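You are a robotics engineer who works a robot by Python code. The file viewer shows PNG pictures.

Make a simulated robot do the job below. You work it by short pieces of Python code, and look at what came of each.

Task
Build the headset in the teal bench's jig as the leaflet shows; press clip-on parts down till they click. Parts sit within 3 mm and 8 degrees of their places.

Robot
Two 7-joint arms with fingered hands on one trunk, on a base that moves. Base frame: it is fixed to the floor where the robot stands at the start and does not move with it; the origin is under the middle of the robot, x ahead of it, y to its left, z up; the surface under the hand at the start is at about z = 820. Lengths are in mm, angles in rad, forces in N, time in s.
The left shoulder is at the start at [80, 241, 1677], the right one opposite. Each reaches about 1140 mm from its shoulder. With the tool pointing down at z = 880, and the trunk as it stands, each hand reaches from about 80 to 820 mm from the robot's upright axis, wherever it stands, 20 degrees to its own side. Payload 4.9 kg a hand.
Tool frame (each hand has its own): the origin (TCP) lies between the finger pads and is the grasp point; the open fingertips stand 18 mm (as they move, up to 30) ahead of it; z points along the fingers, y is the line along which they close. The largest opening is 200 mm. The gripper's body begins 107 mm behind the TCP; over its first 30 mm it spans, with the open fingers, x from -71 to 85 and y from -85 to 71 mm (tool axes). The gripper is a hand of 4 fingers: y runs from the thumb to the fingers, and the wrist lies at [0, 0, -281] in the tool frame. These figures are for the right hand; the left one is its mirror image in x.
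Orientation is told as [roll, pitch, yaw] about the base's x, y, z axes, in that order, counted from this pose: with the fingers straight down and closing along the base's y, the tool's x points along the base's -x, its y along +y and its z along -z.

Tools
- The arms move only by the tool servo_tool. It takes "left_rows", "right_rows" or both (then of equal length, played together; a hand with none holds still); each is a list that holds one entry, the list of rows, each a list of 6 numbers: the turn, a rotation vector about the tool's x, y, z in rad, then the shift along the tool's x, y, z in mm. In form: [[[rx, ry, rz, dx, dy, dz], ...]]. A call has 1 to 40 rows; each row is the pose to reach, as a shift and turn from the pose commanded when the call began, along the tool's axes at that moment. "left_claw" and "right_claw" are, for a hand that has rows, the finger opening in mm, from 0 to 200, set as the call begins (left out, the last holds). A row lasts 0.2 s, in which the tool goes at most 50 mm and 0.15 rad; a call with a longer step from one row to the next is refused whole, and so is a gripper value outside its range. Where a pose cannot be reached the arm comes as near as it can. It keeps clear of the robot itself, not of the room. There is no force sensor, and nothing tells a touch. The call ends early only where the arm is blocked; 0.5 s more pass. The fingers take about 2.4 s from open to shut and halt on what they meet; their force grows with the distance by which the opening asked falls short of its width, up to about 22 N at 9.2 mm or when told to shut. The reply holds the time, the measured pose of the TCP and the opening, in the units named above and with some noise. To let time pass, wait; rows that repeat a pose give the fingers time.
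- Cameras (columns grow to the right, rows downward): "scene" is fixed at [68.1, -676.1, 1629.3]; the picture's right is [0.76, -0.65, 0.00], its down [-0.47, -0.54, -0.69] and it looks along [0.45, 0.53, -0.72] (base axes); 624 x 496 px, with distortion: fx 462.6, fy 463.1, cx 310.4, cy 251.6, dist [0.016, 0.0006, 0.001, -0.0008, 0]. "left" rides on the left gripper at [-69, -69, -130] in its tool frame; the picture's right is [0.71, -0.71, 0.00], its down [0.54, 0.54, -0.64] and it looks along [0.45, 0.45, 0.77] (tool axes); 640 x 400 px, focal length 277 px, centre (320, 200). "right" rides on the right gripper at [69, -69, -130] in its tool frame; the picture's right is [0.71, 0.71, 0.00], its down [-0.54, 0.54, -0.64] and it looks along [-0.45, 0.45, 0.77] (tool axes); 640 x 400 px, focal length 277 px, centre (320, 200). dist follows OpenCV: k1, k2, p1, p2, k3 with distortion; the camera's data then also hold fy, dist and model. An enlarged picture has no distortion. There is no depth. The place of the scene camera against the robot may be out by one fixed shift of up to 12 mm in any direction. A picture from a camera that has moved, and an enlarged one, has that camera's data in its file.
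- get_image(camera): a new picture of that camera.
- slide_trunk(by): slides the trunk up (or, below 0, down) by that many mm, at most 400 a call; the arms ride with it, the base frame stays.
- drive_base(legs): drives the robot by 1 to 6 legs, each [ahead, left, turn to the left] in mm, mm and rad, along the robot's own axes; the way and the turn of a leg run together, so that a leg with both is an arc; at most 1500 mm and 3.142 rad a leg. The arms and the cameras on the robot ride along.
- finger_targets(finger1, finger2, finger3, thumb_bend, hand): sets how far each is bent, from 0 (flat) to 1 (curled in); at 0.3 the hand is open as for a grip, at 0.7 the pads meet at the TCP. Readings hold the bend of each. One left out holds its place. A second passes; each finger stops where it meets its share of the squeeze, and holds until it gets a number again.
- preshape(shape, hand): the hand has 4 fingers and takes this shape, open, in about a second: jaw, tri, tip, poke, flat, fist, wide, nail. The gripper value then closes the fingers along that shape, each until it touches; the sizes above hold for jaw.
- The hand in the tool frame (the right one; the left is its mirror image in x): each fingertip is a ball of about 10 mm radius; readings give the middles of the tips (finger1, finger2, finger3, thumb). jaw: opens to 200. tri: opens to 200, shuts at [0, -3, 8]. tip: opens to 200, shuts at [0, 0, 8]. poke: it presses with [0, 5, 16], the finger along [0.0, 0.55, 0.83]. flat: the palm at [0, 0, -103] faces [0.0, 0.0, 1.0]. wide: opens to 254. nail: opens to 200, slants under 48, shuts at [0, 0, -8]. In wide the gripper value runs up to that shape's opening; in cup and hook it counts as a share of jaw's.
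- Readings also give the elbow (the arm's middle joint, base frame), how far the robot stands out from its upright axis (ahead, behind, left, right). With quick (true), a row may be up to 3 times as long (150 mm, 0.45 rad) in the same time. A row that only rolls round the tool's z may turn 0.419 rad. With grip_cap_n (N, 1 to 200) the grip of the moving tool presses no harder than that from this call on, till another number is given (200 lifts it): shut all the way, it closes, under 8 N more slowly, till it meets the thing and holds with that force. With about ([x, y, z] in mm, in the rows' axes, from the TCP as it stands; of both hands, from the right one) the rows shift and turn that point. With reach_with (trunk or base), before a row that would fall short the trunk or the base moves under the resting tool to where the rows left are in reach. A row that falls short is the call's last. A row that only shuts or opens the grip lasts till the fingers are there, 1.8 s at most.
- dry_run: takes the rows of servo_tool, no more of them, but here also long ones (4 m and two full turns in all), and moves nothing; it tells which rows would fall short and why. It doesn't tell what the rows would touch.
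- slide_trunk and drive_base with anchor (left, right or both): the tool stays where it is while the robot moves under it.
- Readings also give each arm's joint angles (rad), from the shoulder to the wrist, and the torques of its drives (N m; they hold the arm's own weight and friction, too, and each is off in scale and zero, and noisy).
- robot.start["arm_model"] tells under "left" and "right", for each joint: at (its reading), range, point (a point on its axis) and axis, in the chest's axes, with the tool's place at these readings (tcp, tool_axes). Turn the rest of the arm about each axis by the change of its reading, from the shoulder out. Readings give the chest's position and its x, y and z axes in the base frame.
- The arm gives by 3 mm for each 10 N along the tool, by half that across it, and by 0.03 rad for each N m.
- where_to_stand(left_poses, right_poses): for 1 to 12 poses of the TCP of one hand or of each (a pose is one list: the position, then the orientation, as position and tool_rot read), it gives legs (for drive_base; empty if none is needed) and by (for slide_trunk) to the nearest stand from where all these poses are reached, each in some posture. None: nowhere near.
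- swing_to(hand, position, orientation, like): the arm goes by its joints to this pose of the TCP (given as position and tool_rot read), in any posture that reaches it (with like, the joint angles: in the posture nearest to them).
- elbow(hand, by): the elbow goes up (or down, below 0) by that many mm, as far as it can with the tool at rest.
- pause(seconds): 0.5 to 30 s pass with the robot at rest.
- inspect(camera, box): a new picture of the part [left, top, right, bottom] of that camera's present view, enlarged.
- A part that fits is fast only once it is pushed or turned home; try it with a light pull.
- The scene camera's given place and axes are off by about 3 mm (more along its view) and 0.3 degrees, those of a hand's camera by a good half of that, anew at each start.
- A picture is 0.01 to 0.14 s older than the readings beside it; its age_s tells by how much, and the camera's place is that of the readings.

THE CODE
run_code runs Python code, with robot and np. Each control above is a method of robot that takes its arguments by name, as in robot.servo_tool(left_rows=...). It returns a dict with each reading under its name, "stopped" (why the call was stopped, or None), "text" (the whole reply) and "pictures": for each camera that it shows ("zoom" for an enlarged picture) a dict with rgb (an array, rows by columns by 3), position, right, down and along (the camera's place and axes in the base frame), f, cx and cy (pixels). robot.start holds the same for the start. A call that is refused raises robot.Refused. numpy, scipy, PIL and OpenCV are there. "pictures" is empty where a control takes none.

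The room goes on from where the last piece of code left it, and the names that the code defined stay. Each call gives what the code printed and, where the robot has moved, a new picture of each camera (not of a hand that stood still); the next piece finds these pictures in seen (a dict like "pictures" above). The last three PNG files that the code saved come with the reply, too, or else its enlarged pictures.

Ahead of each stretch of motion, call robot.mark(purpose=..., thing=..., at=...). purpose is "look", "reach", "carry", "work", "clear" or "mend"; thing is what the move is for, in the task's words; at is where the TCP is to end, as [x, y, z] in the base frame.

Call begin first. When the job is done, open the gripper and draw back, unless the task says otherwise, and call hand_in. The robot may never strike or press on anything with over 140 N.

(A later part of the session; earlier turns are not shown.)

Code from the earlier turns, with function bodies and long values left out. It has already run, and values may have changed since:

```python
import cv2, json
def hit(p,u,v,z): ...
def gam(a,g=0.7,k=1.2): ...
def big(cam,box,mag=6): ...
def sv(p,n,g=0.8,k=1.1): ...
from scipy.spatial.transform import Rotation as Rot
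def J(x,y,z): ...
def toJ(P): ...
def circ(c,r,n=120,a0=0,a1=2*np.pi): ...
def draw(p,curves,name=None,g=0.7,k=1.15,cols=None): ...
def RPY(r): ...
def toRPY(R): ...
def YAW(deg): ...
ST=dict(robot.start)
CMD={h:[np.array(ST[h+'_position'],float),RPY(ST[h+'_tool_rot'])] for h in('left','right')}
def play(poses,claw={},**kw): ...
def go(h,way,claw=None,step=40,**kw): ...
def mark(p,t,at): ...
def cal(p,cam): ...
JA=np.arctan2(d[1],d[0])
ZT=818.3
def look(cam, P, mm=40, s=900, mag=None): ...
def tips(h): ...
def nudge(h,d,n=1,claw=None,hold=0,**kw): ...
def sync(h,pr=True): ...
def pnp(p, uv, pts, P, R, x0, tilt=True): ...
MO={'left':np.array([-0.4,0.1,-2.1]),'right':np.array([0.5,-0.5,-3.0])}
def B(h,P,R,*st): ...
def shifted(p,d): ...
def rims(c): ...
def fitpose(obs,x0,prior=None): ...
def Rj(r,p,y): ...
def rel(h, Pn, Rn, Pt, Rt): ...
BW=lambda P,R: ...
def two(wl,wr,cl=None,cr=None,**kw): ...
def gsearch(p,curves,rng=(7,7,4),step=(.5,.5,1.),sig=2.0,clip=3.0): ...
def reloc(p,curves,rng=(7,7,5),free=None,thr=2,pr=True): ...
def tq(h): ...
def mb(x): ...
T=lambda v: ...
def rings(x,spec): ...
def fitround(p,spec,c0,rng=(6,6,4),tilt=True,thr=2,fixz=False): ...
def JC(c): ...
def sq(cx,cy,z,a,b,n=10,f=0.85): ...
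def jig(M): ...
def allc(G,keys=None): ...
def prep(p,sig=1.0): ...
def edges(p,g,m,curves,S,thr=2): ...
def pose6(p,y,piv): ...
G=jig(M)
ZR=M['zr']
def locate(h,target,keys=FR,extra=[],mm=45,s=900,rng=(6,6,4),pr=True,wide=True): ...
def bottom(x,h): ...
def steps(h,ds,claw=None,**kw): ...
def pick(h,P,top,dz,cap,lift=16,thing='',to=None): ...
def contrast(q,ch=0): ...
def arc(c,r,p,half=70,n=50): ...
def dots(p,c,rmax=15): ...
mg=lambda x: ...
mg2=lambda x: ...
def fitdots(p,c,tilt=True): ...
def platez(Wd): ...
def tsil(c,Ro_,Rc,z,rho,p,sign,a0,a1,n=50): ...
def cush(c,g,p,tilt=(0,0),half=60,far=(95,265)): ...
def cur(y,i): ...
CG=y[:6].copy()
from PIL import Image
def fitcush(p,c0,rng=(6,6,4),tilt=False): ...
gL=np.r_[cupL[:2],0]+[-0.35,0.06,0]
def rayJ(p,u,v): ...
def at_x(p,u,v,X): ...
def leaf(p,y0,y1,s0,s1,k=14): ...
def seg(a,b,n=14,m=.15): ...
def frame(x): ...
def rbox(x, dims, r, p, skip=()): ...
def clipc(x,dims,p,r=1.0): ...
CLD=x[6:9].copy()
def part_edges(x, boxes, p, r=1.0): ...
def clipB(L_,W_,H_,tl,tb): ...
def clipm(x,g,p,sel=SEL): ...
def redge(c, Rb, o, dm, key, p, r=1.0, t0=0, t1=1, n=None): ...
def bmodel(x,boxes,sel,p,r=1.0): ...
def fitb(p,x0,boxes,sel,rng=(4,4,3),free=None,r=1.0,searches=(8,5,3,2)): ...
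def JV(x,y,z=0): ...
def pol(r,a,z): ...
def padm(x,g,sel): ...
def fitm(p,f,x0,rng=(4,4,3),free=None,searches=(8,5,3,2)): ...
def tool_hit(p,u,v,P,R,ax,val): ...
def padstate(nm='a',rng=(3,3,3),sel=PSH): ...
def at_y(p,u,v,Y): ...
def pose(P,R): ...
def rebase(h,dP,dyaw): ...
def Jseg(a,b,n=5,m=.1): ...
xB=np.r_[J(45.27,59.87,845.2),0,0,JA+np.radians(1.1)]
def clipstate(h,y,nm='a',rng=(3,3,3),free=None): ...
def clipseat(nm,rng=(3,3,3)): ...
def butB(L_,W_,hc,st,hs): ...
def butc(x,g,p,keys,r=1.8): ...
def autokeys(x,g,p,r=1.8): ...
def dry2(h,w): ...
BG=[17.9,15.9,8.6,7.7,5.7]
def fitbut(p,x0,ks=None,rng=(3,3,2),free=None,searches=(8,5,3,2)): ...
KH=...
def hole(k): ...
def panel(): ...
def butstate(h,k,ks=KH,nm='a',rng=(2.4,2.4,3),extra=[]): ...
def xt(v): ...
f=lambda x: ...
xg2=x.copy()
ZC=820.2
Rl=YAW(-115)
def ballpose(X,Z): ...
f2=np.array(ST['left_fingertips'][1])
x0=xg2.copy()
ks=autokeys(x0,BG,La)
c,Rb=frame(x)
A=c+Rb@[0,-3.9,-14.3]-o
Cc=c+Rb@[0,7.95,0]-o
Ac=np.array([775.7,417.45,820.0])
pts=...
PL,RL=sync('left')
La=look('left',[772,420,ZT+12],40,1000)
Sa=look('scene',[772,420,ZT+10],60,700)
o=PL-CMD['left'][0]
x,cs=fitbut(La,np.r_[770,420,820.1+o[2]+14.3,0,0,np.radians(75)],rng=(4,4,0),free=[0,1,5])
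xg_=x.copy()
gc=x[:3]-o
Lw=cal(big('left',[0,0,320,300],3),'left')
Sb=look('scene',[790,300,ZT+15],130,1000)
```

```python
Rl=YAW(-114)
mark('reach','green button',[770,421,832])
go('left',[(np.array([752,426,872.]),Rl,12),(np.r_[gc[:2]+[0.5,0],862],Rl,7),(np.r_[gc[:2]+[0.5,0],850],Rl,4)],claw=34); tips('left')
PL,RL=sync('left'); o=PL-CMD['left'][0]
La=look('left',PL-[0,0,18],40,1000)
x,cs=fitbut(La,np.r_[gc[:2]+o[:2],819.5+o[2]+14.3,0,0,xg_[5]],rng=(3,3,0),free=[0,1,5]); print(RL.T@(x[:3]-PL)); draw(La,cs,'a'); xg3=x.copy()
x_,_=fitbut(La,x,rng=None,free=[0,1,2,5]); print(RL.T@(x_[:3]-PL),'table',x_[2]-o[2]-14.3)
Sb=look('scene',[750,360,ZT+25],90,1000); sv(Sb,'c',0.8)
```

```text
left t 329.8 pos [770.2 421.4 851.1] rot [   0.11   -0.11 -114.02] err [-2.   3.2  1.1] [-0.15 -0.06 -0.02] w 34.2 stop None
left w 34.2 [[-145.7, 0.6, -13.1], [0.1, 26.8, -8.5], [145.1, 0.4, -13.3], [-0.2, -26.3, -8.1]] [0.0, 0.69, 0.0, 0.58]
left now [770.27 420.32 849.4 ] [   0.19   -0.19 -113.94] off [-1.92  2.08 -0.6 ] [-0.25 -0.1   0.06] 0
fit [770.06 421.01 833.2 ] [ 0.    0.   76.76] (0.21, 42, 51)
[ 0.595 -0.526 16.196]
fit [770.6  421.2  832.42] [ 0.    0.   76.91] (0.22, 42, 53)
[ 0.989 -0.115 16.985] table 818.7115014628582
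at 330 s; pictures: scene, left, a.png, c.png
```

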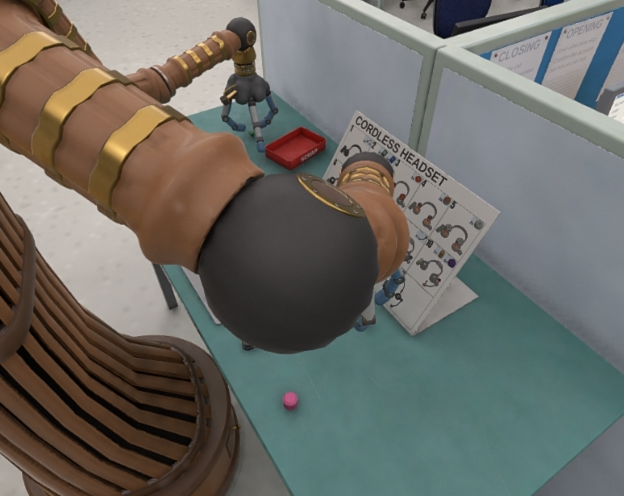

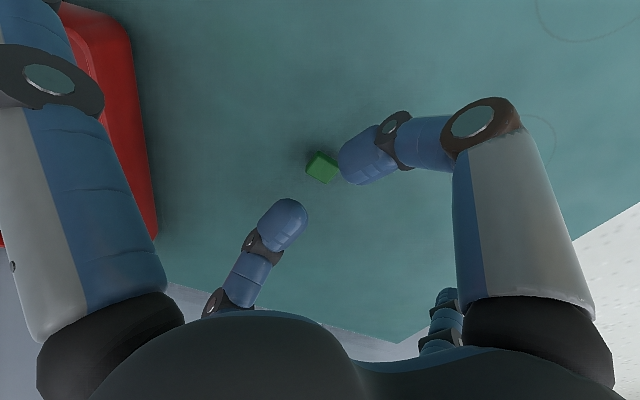

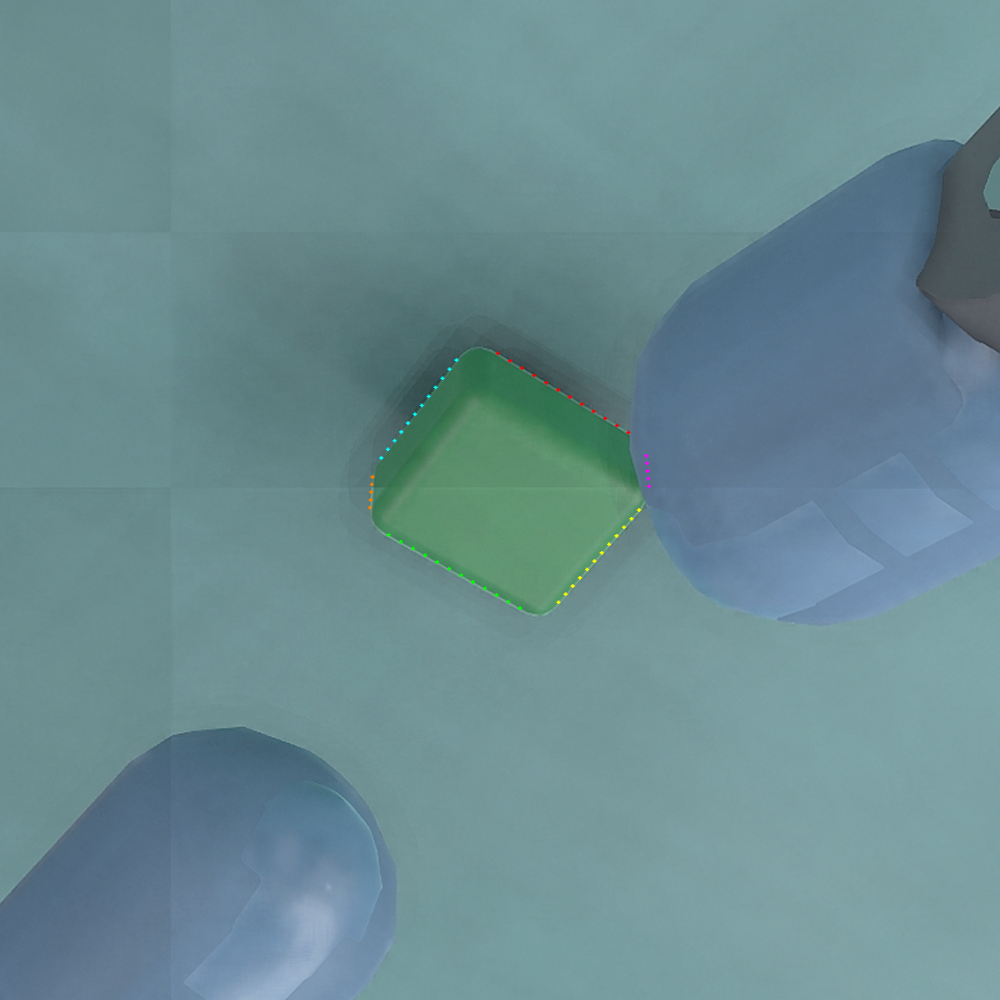

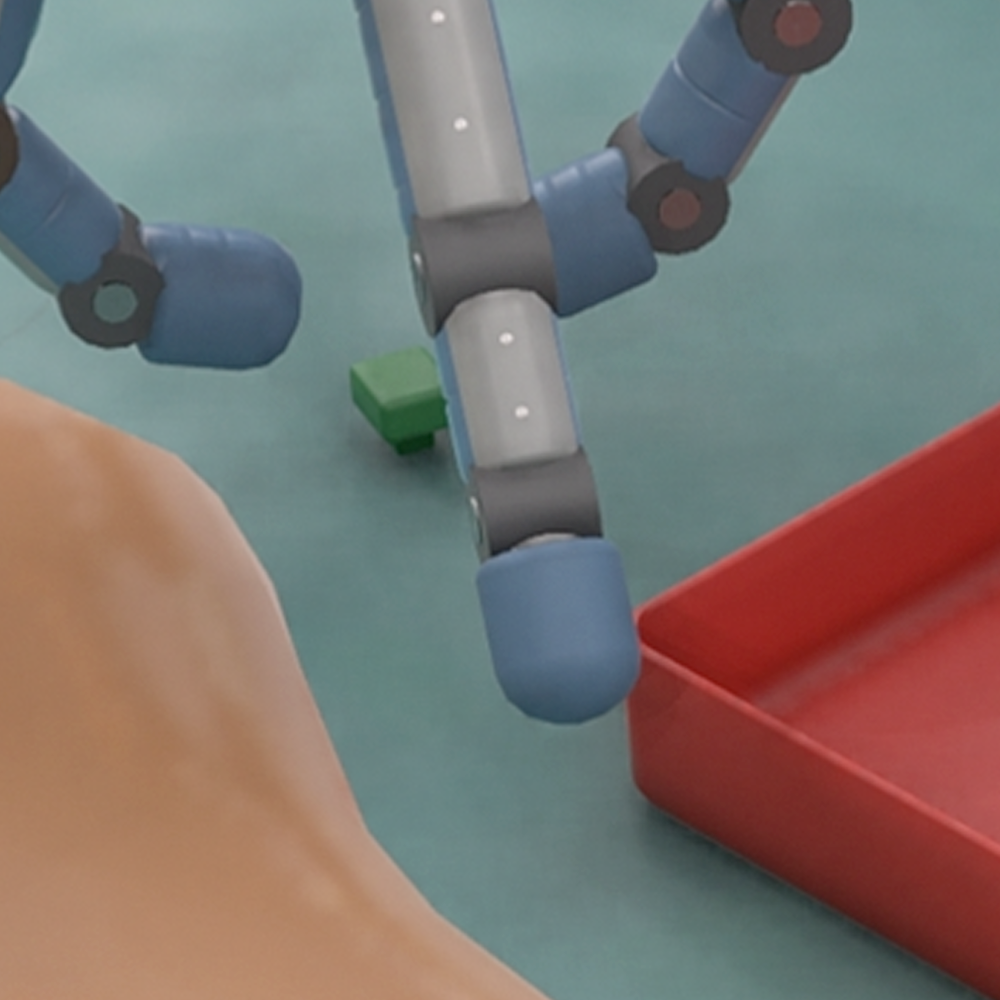

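```python
d=RL@np.array([0.7,-0.5,0]); d[2]=0; z0=CMD['left'][0][2]-832.15
steps('left',[d+[0,0,-z] for z in (6,11,15,z0)]); tips('left')
def clean(h,tol=0.9):
    R_=RPY(ST[h+'_tool_rot']); a=np.degrees(np.linalg.norm(Rot.from_matrix(R_@CMD[h][1].T).as_rotvec())); dz=ST[h+'_position'][2]-CMD[h][0][2]
    print('turn err',round(a,2),'dz',round(dz,1)); return a<tol and dz<2.8
if clean('left'):
    nudge('left',[0,0,0],claw=0,grip_cap_n=5); tips('left')
    if ST['left_width']>6:
        mark('carry','green button',J(-39,106.4,846))
        steps('left',[[0,0,1.5],[0,0,4],[-1,0,9],[-6,2,18],[-14,5,30]]); tips('left')
PL,RL=sync('left')
La=look('left',PL-[0,0,2],30,900); sv(La,'a',0.6)
```

```text
left t 331.6 pos [770.8 421.6 832.5] rot [   0.23   -0.11 -114.02] err [-1.2  2.5  0.4] [-0.2  -0.16 -0.02] w 34.2 stop None
left w 34.2 [[-145.7, 0.6, -13.1], [0.1, 26.8, -8.5], [145.1, 0.4, -13.3], [-0.2, -26.3, -8.1]] [0.0, 0.69, 0.0, 0.58]
turn err 0.26 dz 0.4
left t 333.3 pos [771.9 419.  833.5] rot [   0.23   -0.11 -114.02] err [-0.1 -0.1  1.4] [-0.2  -0.16 -0.02] w 9.8 stop None
left w 9.8 [[-131.0, -0.5, -2.0], [0.0, 14.2, -8.7], [135.5, -0.7, -5.9], [0.3, -14.5, -7.7]] [0.13, 0.73, 0.12, 0.63]
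left t 334.8 pos [755.7 426.2 862.7] rot [   0.23    0.   -114.02] err [-2.3  2.1  0.6] [-0.09 -0.21 -0.02] w 9.1 stop None
left w 9.1 [[-123.4, -0.5, 2.8], [0.0, 14.2, -8.7], [120.4, -1.3, 3.2], [0.3, -14.5, -7.7]] [0.21, 0.73, 0.22, 0.63]
left now [756.31 425.97 863.26] [   0.27    0.03 -113.91] off [-1.71  1.88  1.11] [-0.08 -0.26  0.09] 0
at 335 s; pictures: scene, left, a.png
```

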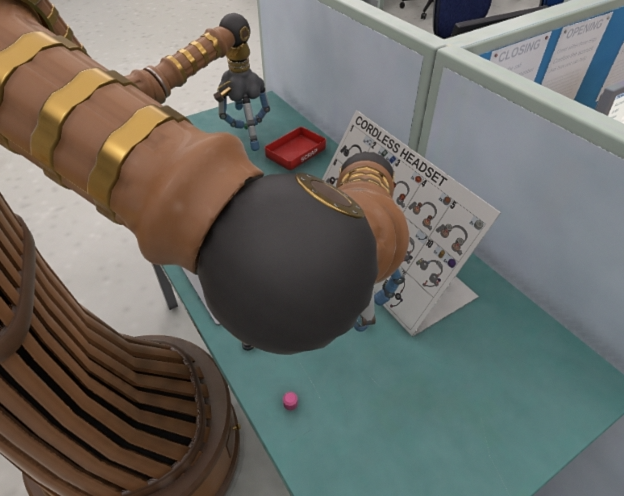

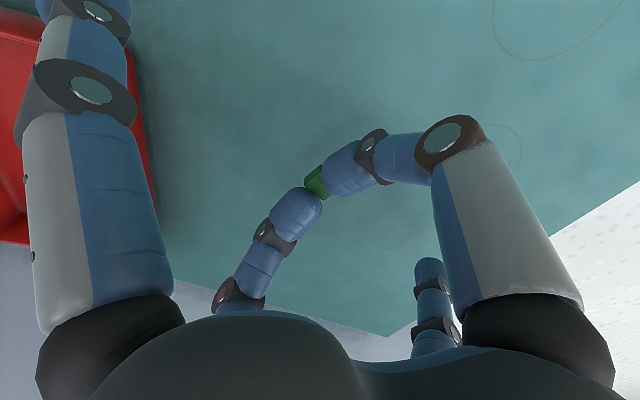

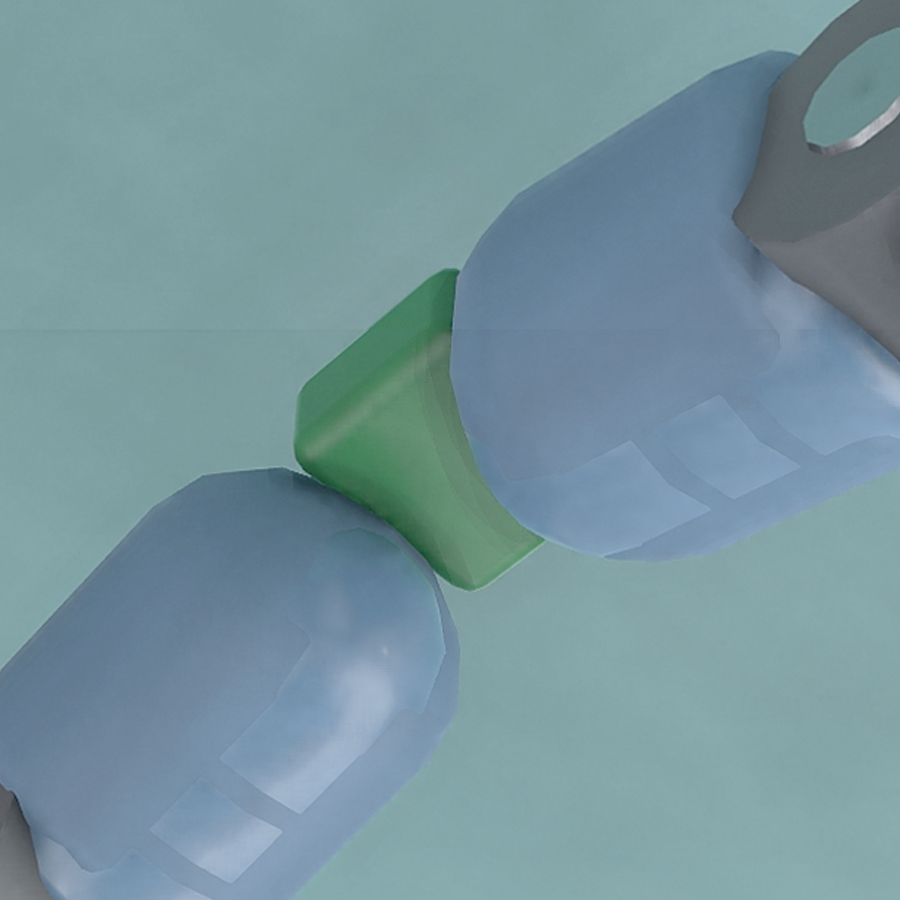

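```python
yw=np.arctan2(RL[1,0],RL[0,0])
x,cs=fitbut(La,np.r_[PL+RL@[0,-0.3,-1.3],0,0,yw],KH,rng=(2,2,0),free=[0,1,5]); offB=RL.T@(x[:3]-PL); RBt=RL.T@frame(x)[1]; print(offB, np.degrees(x[5]-yw)); draw(La,cs,'a')
x4,cs=fitbut(La,x,KH,rng=None,free=[0,1,2,5]); print(RL.T@(x4[:3]-PL))
x5,cs=fitbut(La,x,KH,rng=None,free=[0,1,3,4,5]); print(RL.T@(x5[:3]-PL))
```

```text
fit [755.41 426.56 864.56] [ 0.    0.   66.33] (0.23, 23, 24)
[ 0.179 -1.056 -1.303] 0.2405128860652703
fit [756.59 426.87 862.87] [ 0.    0.   66.42] (0.17, 27, 29)
[ 0.94  -0.107  0.389]
fit [755.12 426.98 864.56] [-5.67  5.03 63.18] (0.21, 24, 27)
[ 0.446 -1.495 -1.305]
at 335 s; pictures: a.png
```

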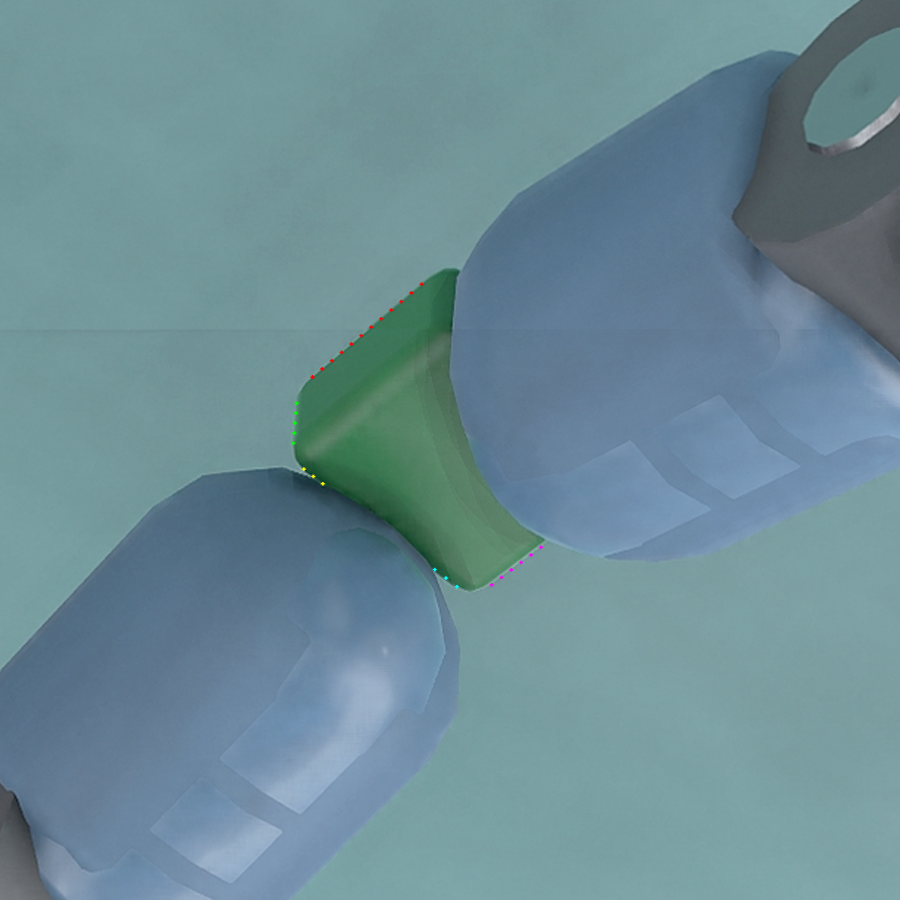

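```python
offB=np.array([0.4,-0.8,-0.85]); Rl=Rj(0,0,-90); MO['left']=np.array([-2.6,1.0,-1.4])
tH=hole(-1)+[0,0,14.3+3.5]-Rl@offB
go('left',[B('left',[700,400,895],YAW(-111)),B('left',[500,190,903],YAW(-101)),B('left',tH+[3,12,42],Rl),B('left',tH+[0,0,28],Rl,20),B('left',tH,Rl,10)]); tips('left')
C,x,Wd=butstate('left',-1); sv(C,'b',0.6)
```

```text
left t 338.6 pos [428.2 102.7 855.7] rot [  0.    -0.06 -98.09] err [-2.   2.4  1.2] [-0.06  0.01 -0.04] w 9.0 stop None
left w 9.0 [[-123.4, -0.5, 2.8], [0.0, 14.2, -8.7], [120.4, -1.3, 3.2], [0.3, -14.5, -7.7]] [0.21, 0.73, 0.22, 0.63]
locate [ 1.56  0.52 -0.87] [ 0.3  -0.14  0.05] close 41/47 wide 109/128 true-cmd [-1.94  1.88 -1.7 ]
fit [427.55 102.42 853.64] [ 0.2  -0.2  81.88] (0.18, 29, 29)
fit [427.49 102.46 853.64] [-0.35  0.25 81.7 ] (0.17, 29, 29)
top [ 0.54  0.75 17.5 ] tip [0.5 0.8 3.2] yaw 89.94 | tilt-fit tip [0.57 0.71 3.2 ] | pred [ 0.53  0.96 17.5 ]
at 339 s; pictures: scene, left, a.png, b.png
```

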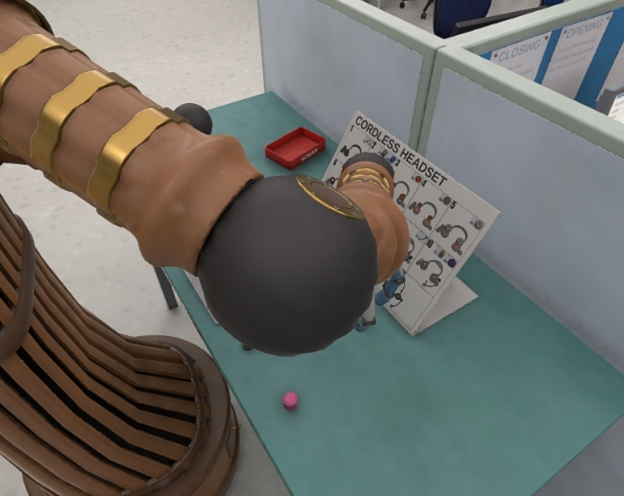

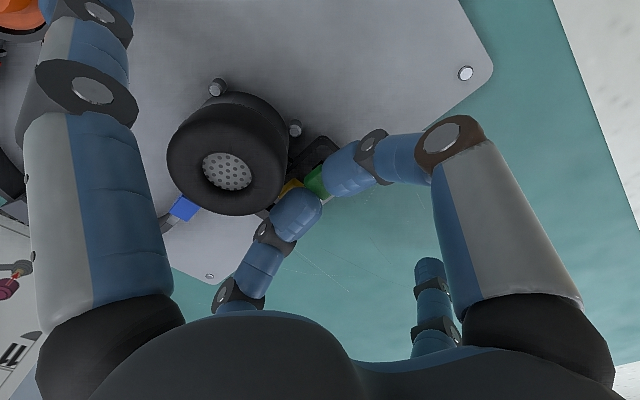

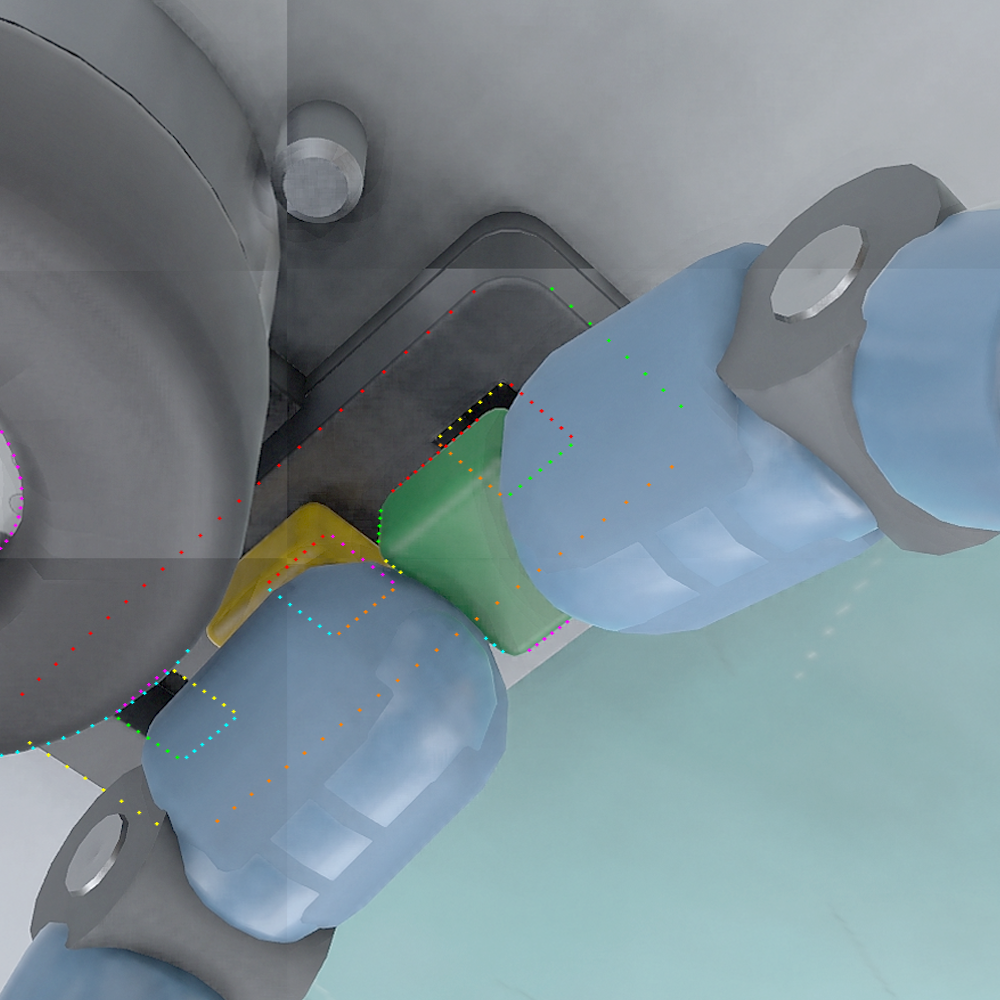

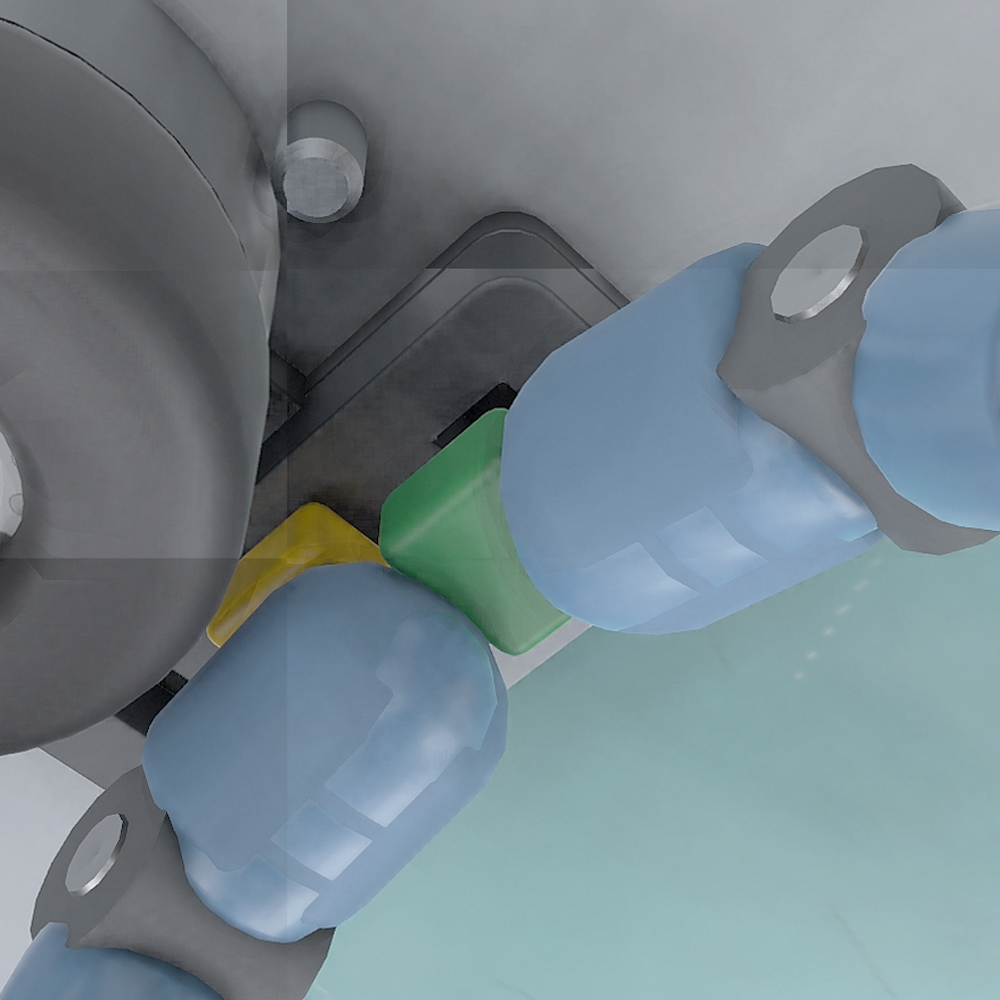

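```python
steps('left',[JV(-0.65,-0.9,-1),JV(-0.65,-0.9,-2.1)])
C,x,Wd=butstate('left',-1,nm='b'); e=toJ(x[:3])-toJ(hole(-1))
d=JV(-0.1-e[0],-0.1-e[1]); print(d)
steps('left',[d+[0,0,-z] for z in (0.6,1.8,e[2]-14.3+1.8)]); tips('left')
C,x,Wd=butstate('left',-1)
```

```text
left t 340.1 pos [426.4 102.3 852.2] rot [  0.34  -0.17 -98.09] err [-3.1  2.8 -0.2] [-0.22 -0.32 -0.03] w 8.2 stop None
locate [ 0.22  0.83 -1.73] [ 0.33 -0.09  0.11] close 36/40 wide 113/134 true-cmd [-2.59  2.26 -1.73]
fit [426.19 102.   851.51] [-0.07 -0.09 81.75] (0.23, 28, 29)
fit [426.31 102.01 851.51] [ 1.24  0.07 82.04] (0.14, 28, 29)
top [-0.74  0.14 15.37] tip [-0.72  0.17  1.07] yaw 89.8 | tilt-fit tip [-0.94  0.14  1.07] | pred [-0.82  0.35 15.37]
[ 0.595 -0.328  0.   ]
left t 341.1 pos [428.7 101.6 848.4] rot [  0.23  -0.17 -98.09] err [-1.4  2.5 -1.1] [-0.2  -0.2  -0.03] w 8.1 stop None
left w 8.1 [[-120.5, -0.7, 2.9], [0.0, 14.2, -8.7], [120.4, -1.3, 3.2], [0.1, -14.2, -7.6]] [0.23, 0.73, 0.22, 0.63]
locate [-0.08  0.07 -1.98] [ 0.27 -0.11  0.21] close 28/31 wide 112/132 true-cmd [-2.29  1.73 -1.94]
fit [427.02 101.15 848.43] [-0.12 -0.07 81.73] (0.2, 28, 29)
fit [427.1  101.19 848.43] [ 0.74  0.72 81.87] (0.03, 28, 29)
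top [ 0.2  -0.59 12.29] tip [ 0.23 -0.57 -2.01] yaw 89.79 | tilt-fit tip [ 0.09 -0.71 -2.01] | pred [ 0.18 -0.38 12.29]
at 341 s; pictures: scene, left, b.png, a.png
```

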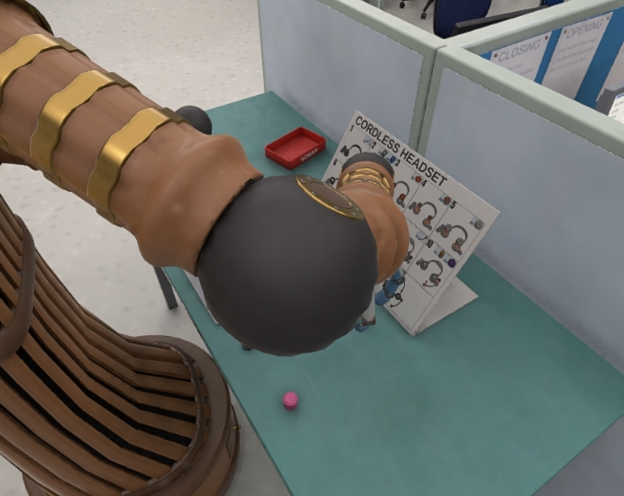

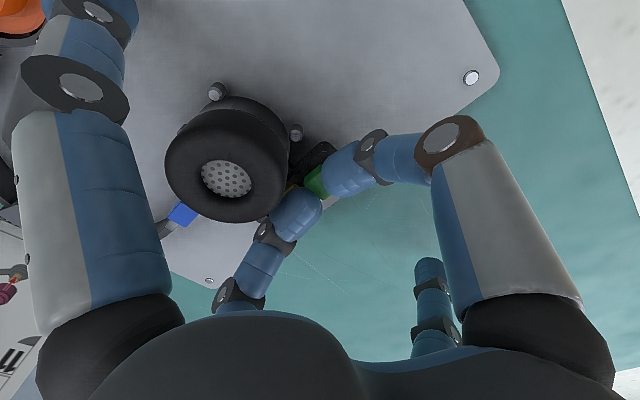

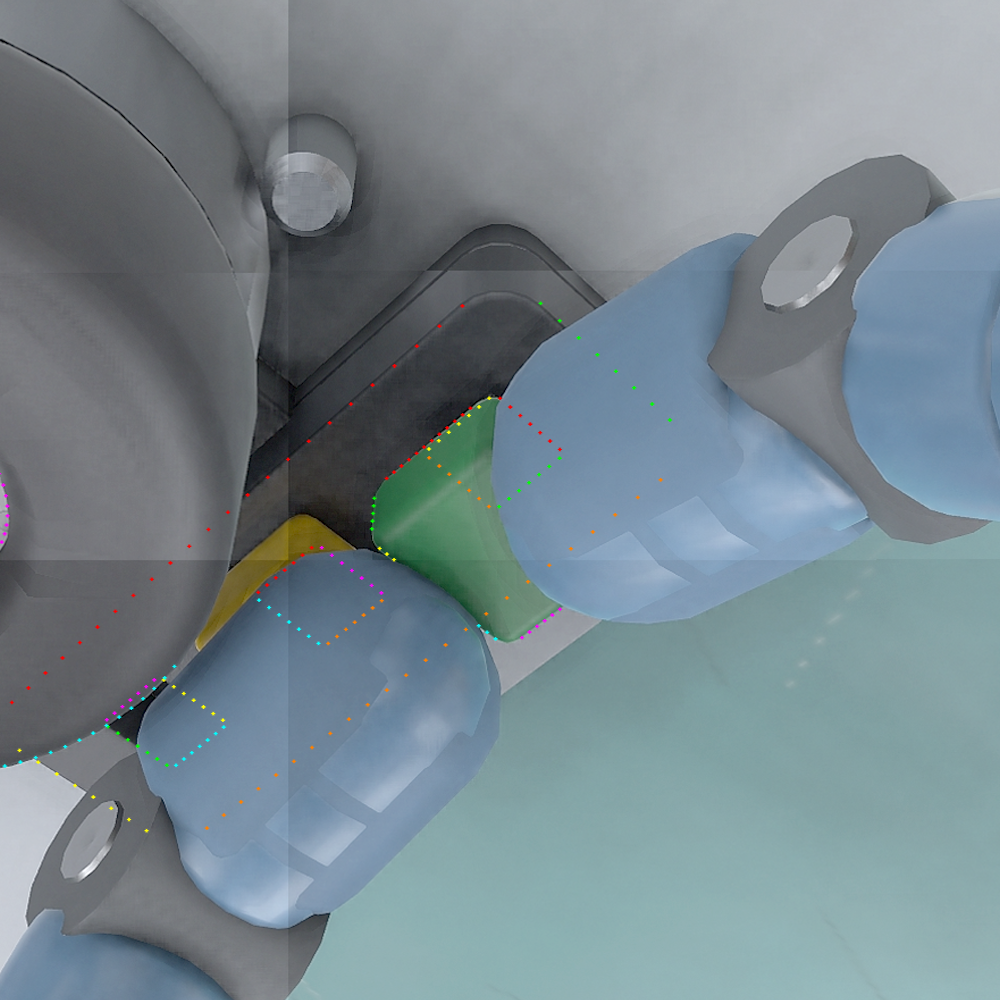

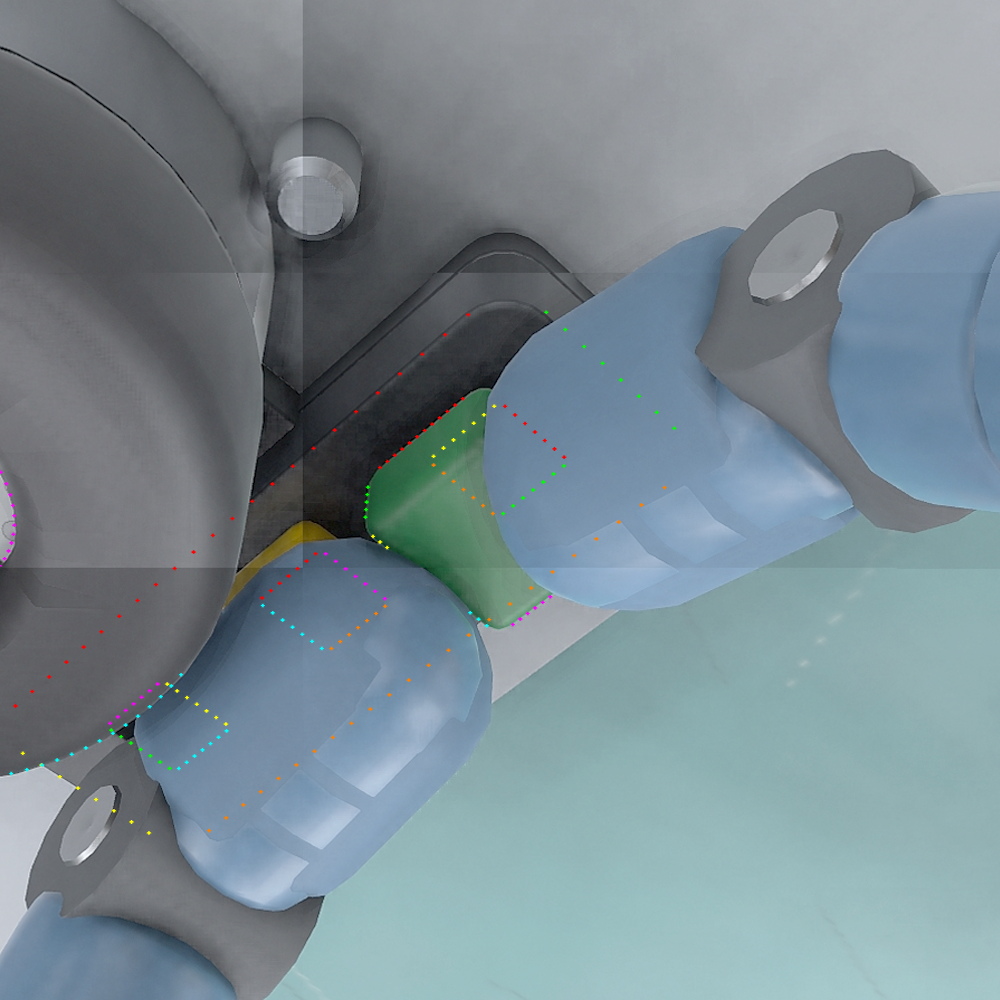

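```python
steps('left',[JV(0,0.2,-1.0)])
mark('work','green button',J(-62,106.4,846))
steps('left',[[0,0,0.1],[0,0,0.3],[0,0,1],JV(0,0,5),JV(-6,0,9),JV(-16,0,9),JV(-22.5,0,7)],claw=26); tips('left')
p_=cal(robot.get_image(camera='left')['pictures']['left'],'left')
exL=cush(gL+[0.25,-0.1,ZR+0.6],CG,p_,half=80)[1:]
C,Pn,Rn,Wd=locate('left',hole(-1)+[0,0,8],keys=['hole','panel','strL','arc','rib'],extra=exL+rbox(xB,CLD,1,p_)[0],mm=40,s=1000,rng=(2.4,2.4,3))
def seated(k): return np.r_[hole(k)+[0,0,8.6],0,0,JA+np.pi/2]
print('finger2',toJ(Pn+Rn@ST['left_fingertips'][1])-toJ(hole(-1)))
draw(C,rbox(seated(-1),BG[:3],1.8,C)[0]+rbox(seated(0),BG[:3],1.8,C)[0]+G['panel'],'a',0.6)
```

```text
left t 341.5 pos [429.1 101.7 847.9] rot [  0.34  -0.17 -98.09] err [-1.   2.4 -0.6] [-0.22 -0.32 -0.03] w 8.3 stop None
left t 344.2 pos [405.8 104.7 855.3] rot [  0.34  -0.17 -98.09] err [-2.   2.2 -0.2] [-0.22 -0.32 -0.03] w 25.4 stop None
left w 25.4 [[-143.1, -0.1, -12.1], [0.2, 23.2, -6.8], [145.8, 0.5, -13.0], [-0.2, -22.8, -7.9]] [0.0, 0.71, 0.0, 0.6]
locate [-0.26 -0.02 -2.26] [ 0.18 -0.1   0.49] close 35/44 wide 137/173 true-cmd [-3.24  1.41 -2.22]
finger2 [ 0.746 -0.654 24.129]
at 344 s; pictures: scene, left, a.png
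```

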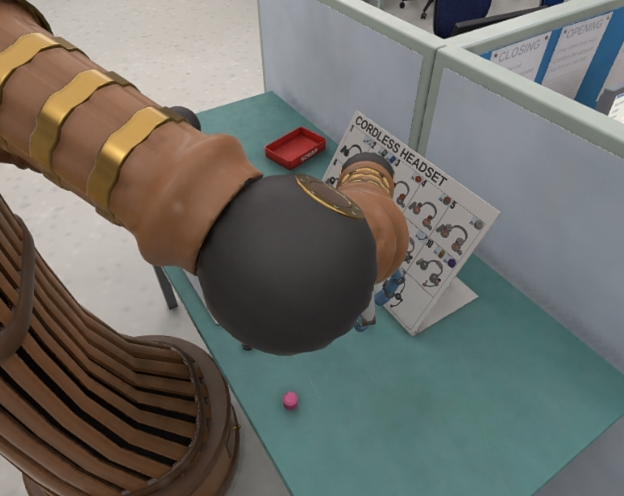

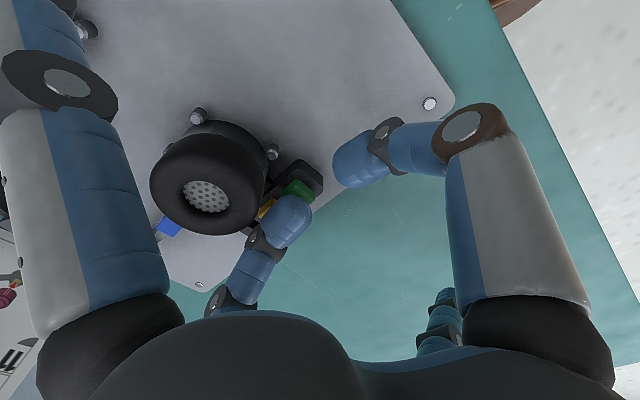

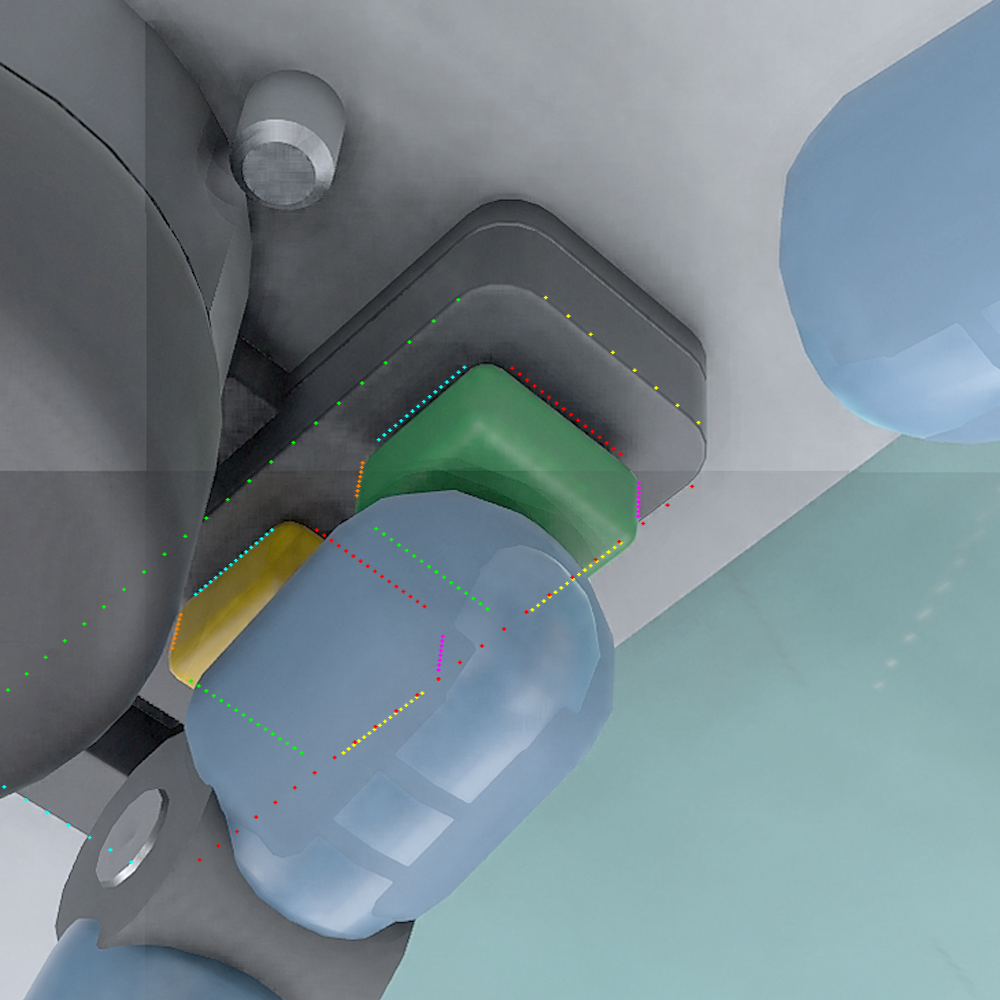

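```python
def frameloc(h,target,mm=40,rng=(2.4,2.4,3),extra=[]):
    p_=cal(robot.get_image(camera=h)['pictures'][h],h)
    exL=cush(gL+[0.25,-0.1,ZR+0.6],CG,p_,half=80)[1:]
    return locate(h,target,keys=['hole','panel','strL','arc','rib'],extra=exL+rbox(xB,CLD,1,p_)[0]+extra,mm=mm,s=1000,rng=rng)
d=JV(1,0.5)
steps('left',[d+[0,0,-z] for z in (3,5.5,8,10.5,12.5,14,14)]); tips('left')
C,Pn,Rn,Wd=frameloc('left',hole(-1)+[0,0,8])
print('finger2',toJ(Pn+Rn@ST['left_fingertips'][1])-toJ(hole(-1)))
draw(C,rbox(seated(-1),BG[:3],1.8,C)[0]+rbox(seated(0),BG[:3],1.8,C)[0]+G['panel'],'a',0.6)
```

```text
left t 346.1 pos [408.2 105.7 846.8] rot [  0.92  -0.29 -98.09] err [-0.7  2.9  5.3] [-0.41 -0.87 -0.03] w 26.4 stop None
left w 26.4 [[-143.6, 0.4, -10.8], [0.1, 21.6, -9.9], [145.8, 0.5, -13.0], [-0.2, -22.8, -7.9]] [0.0, 0.72, 0.0, 0.6]
locate [ 1.43 -1.15 -2.01] [ 0.1  -0.12 -0.13] close 31/38 wide 124/157 true-cmd [0.12 2.09 3.2 ]
finger2 [ 3.253  0.675 18.839]
at 346 s; pictures: scene, left, a.png
```

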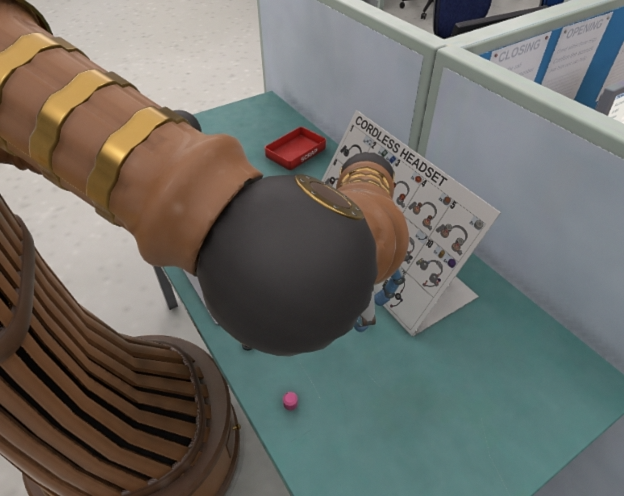

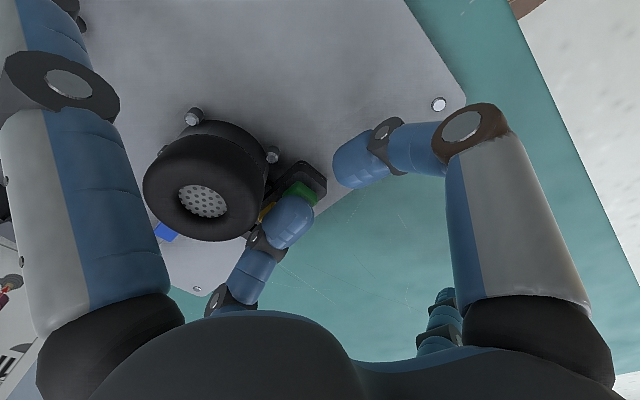

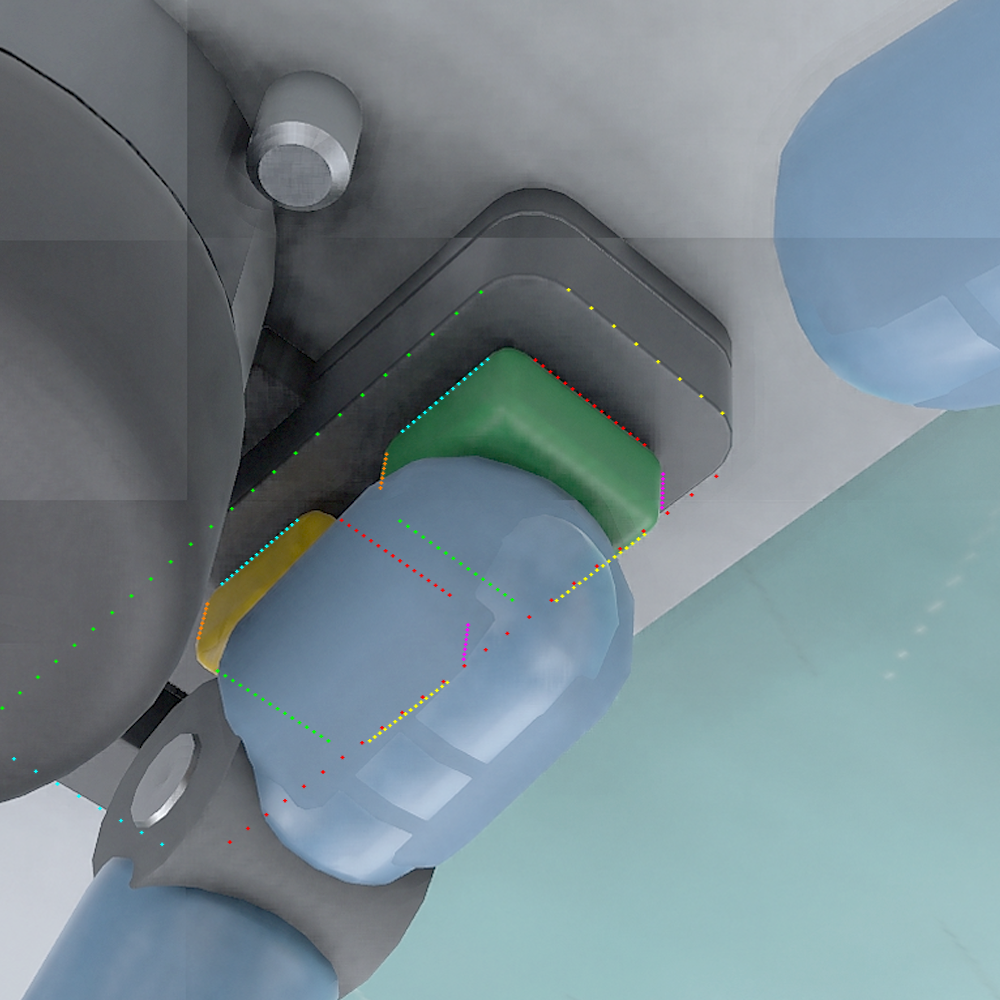

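```python
steps('left',[JV(-0.8,0,-1.2),JV(-1.2,0,-2),JV(-1.2,0,-2)]); tips('left')
mark('clear','green button',[640,330,920])
cl,Rl=CMD['left']
go('left',[(cl+[0,0,12],Rl,12),(cl+JV(0,8,45),Rl,33),B('left',[520,240,915],YAW(-104)),B('left',[660,340,925],YAW(-115))],claw=44); tips('left')
print(ST['right_joint angles'],ST["right joints allow a turn about the tool's z of"], ST['left_elbow'])
dry2('right',[B('right',[490,-312,926],YAW(-80)),B('right',[526,-314,860],YAW(-116)),B('right',[526,-314,832],YAW(-116)),B('right',[490,-200,905],YAW(-108)),B('right',J(9,106.4,895),Rj(0,0,-90)),B('right',J(9,106.4,845),Rj(0,0,-90)),B('right',J(32,106.4,840),Rj(0,0,-90)),B('right',J(9,106.4,895),Rj(0,0,-90)),B('right',[417,-252,850],YAW(-92)),B('right',[417,-252,826],YAW(-92)),B('right',J(-15,-104,836),Rj(0,0,-90)),B('right',[297,-353,840],YAW(-53)),B('right',J(-123,-58,858),YAW(-53))])
```

```text
left t 347.2 pos [408.5 105.3 847.2] rot [  1.15  -0.29 -97.92] err [0.8 2.3 7.7] [-0.44 -1.09  0.14] w 25.7 stop None
left w 25.7 [[-143.6, 0.4, -10.8], [0.1, 21.6, -9.9], [145.8, 0.5, -13.0], [-0.2, -22.8, -7.9]] [0.0, 0.72, 0.0, 0.6]
left t 351.0 pos [659.7 342.7 925.3] rot [   0.17   -0.06 -114.82] err [-2.9  3.7 -1.1] [-0.12 -0.13  0.18] w 46.2 stop None
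left w 46.2 [[-143.6, 0.4, -10.8], [-0.7, 31.3, -7.5], [145.8, 0.5, -13.0], [0.0, -32.3, -7.6]] [0.0, 0.66, 0.0, 0.56]
[0.984, 1.314, -2.161, 1.845, 1.119, -1.105, -0.344] [3.84, -3.316] [256.6, 345.7, 1100.3]
every row is in reach
right fingertips at the last pose, as now bent (base frame): [[291.0, -10.0, 852.0], [360.0, -19.0, 852.0], [350.0, -88.0, 852.0], [282.0, -78.0, 852.0]]
at 351 s; pictures: scene, left
```

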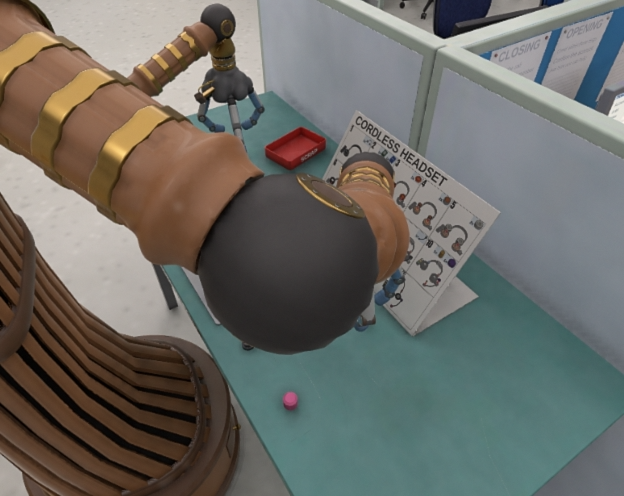

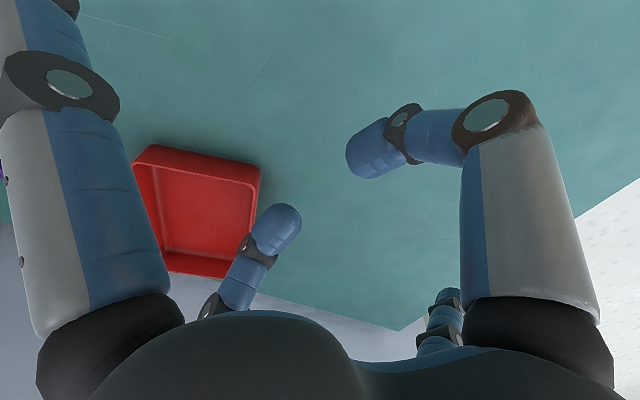

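```python
import inspect as _i
print(KH,offB,RBt)
ps=cal(robot.get_image(camera='scene')['pictures']['scene'],'scene')
Image.fromarray(gam(cv2.resize(ps['rgb'],None,fx=2,fy=2,interpolation=cv2.INTER_CUBIC),.8,1.1)).save('a.png')
pr_=cal(big('right',[0,0,640,400],2),'right'); sv(pr_,'b')
print(CMD['right'][0],np.degrees(toRPY(CMD['right'][1])))
```

```text
[(0, (1, -1, -1), 0.05, 0.9, 12), (0, (2, -1, -1), 0.05, 0.95, 5), (0, (0, -1, 1), 0.0, 0.12, 3), (0, (0, -1, 1), 0.85, 1, 3), (0, (1, 1, 1), 0.02, 0.4, 6)] [ 0.4  -0.8  -0.85] [[ 1.    -0.004  0.001]
 [-0.004 -1.     0.005]
 [ 0.001 -0.005 -1.   ]]
[ 488.3 -312.5  925.5] [  0.    0.  -30.4]
at 351 s; pictures: a.png, b.png
```

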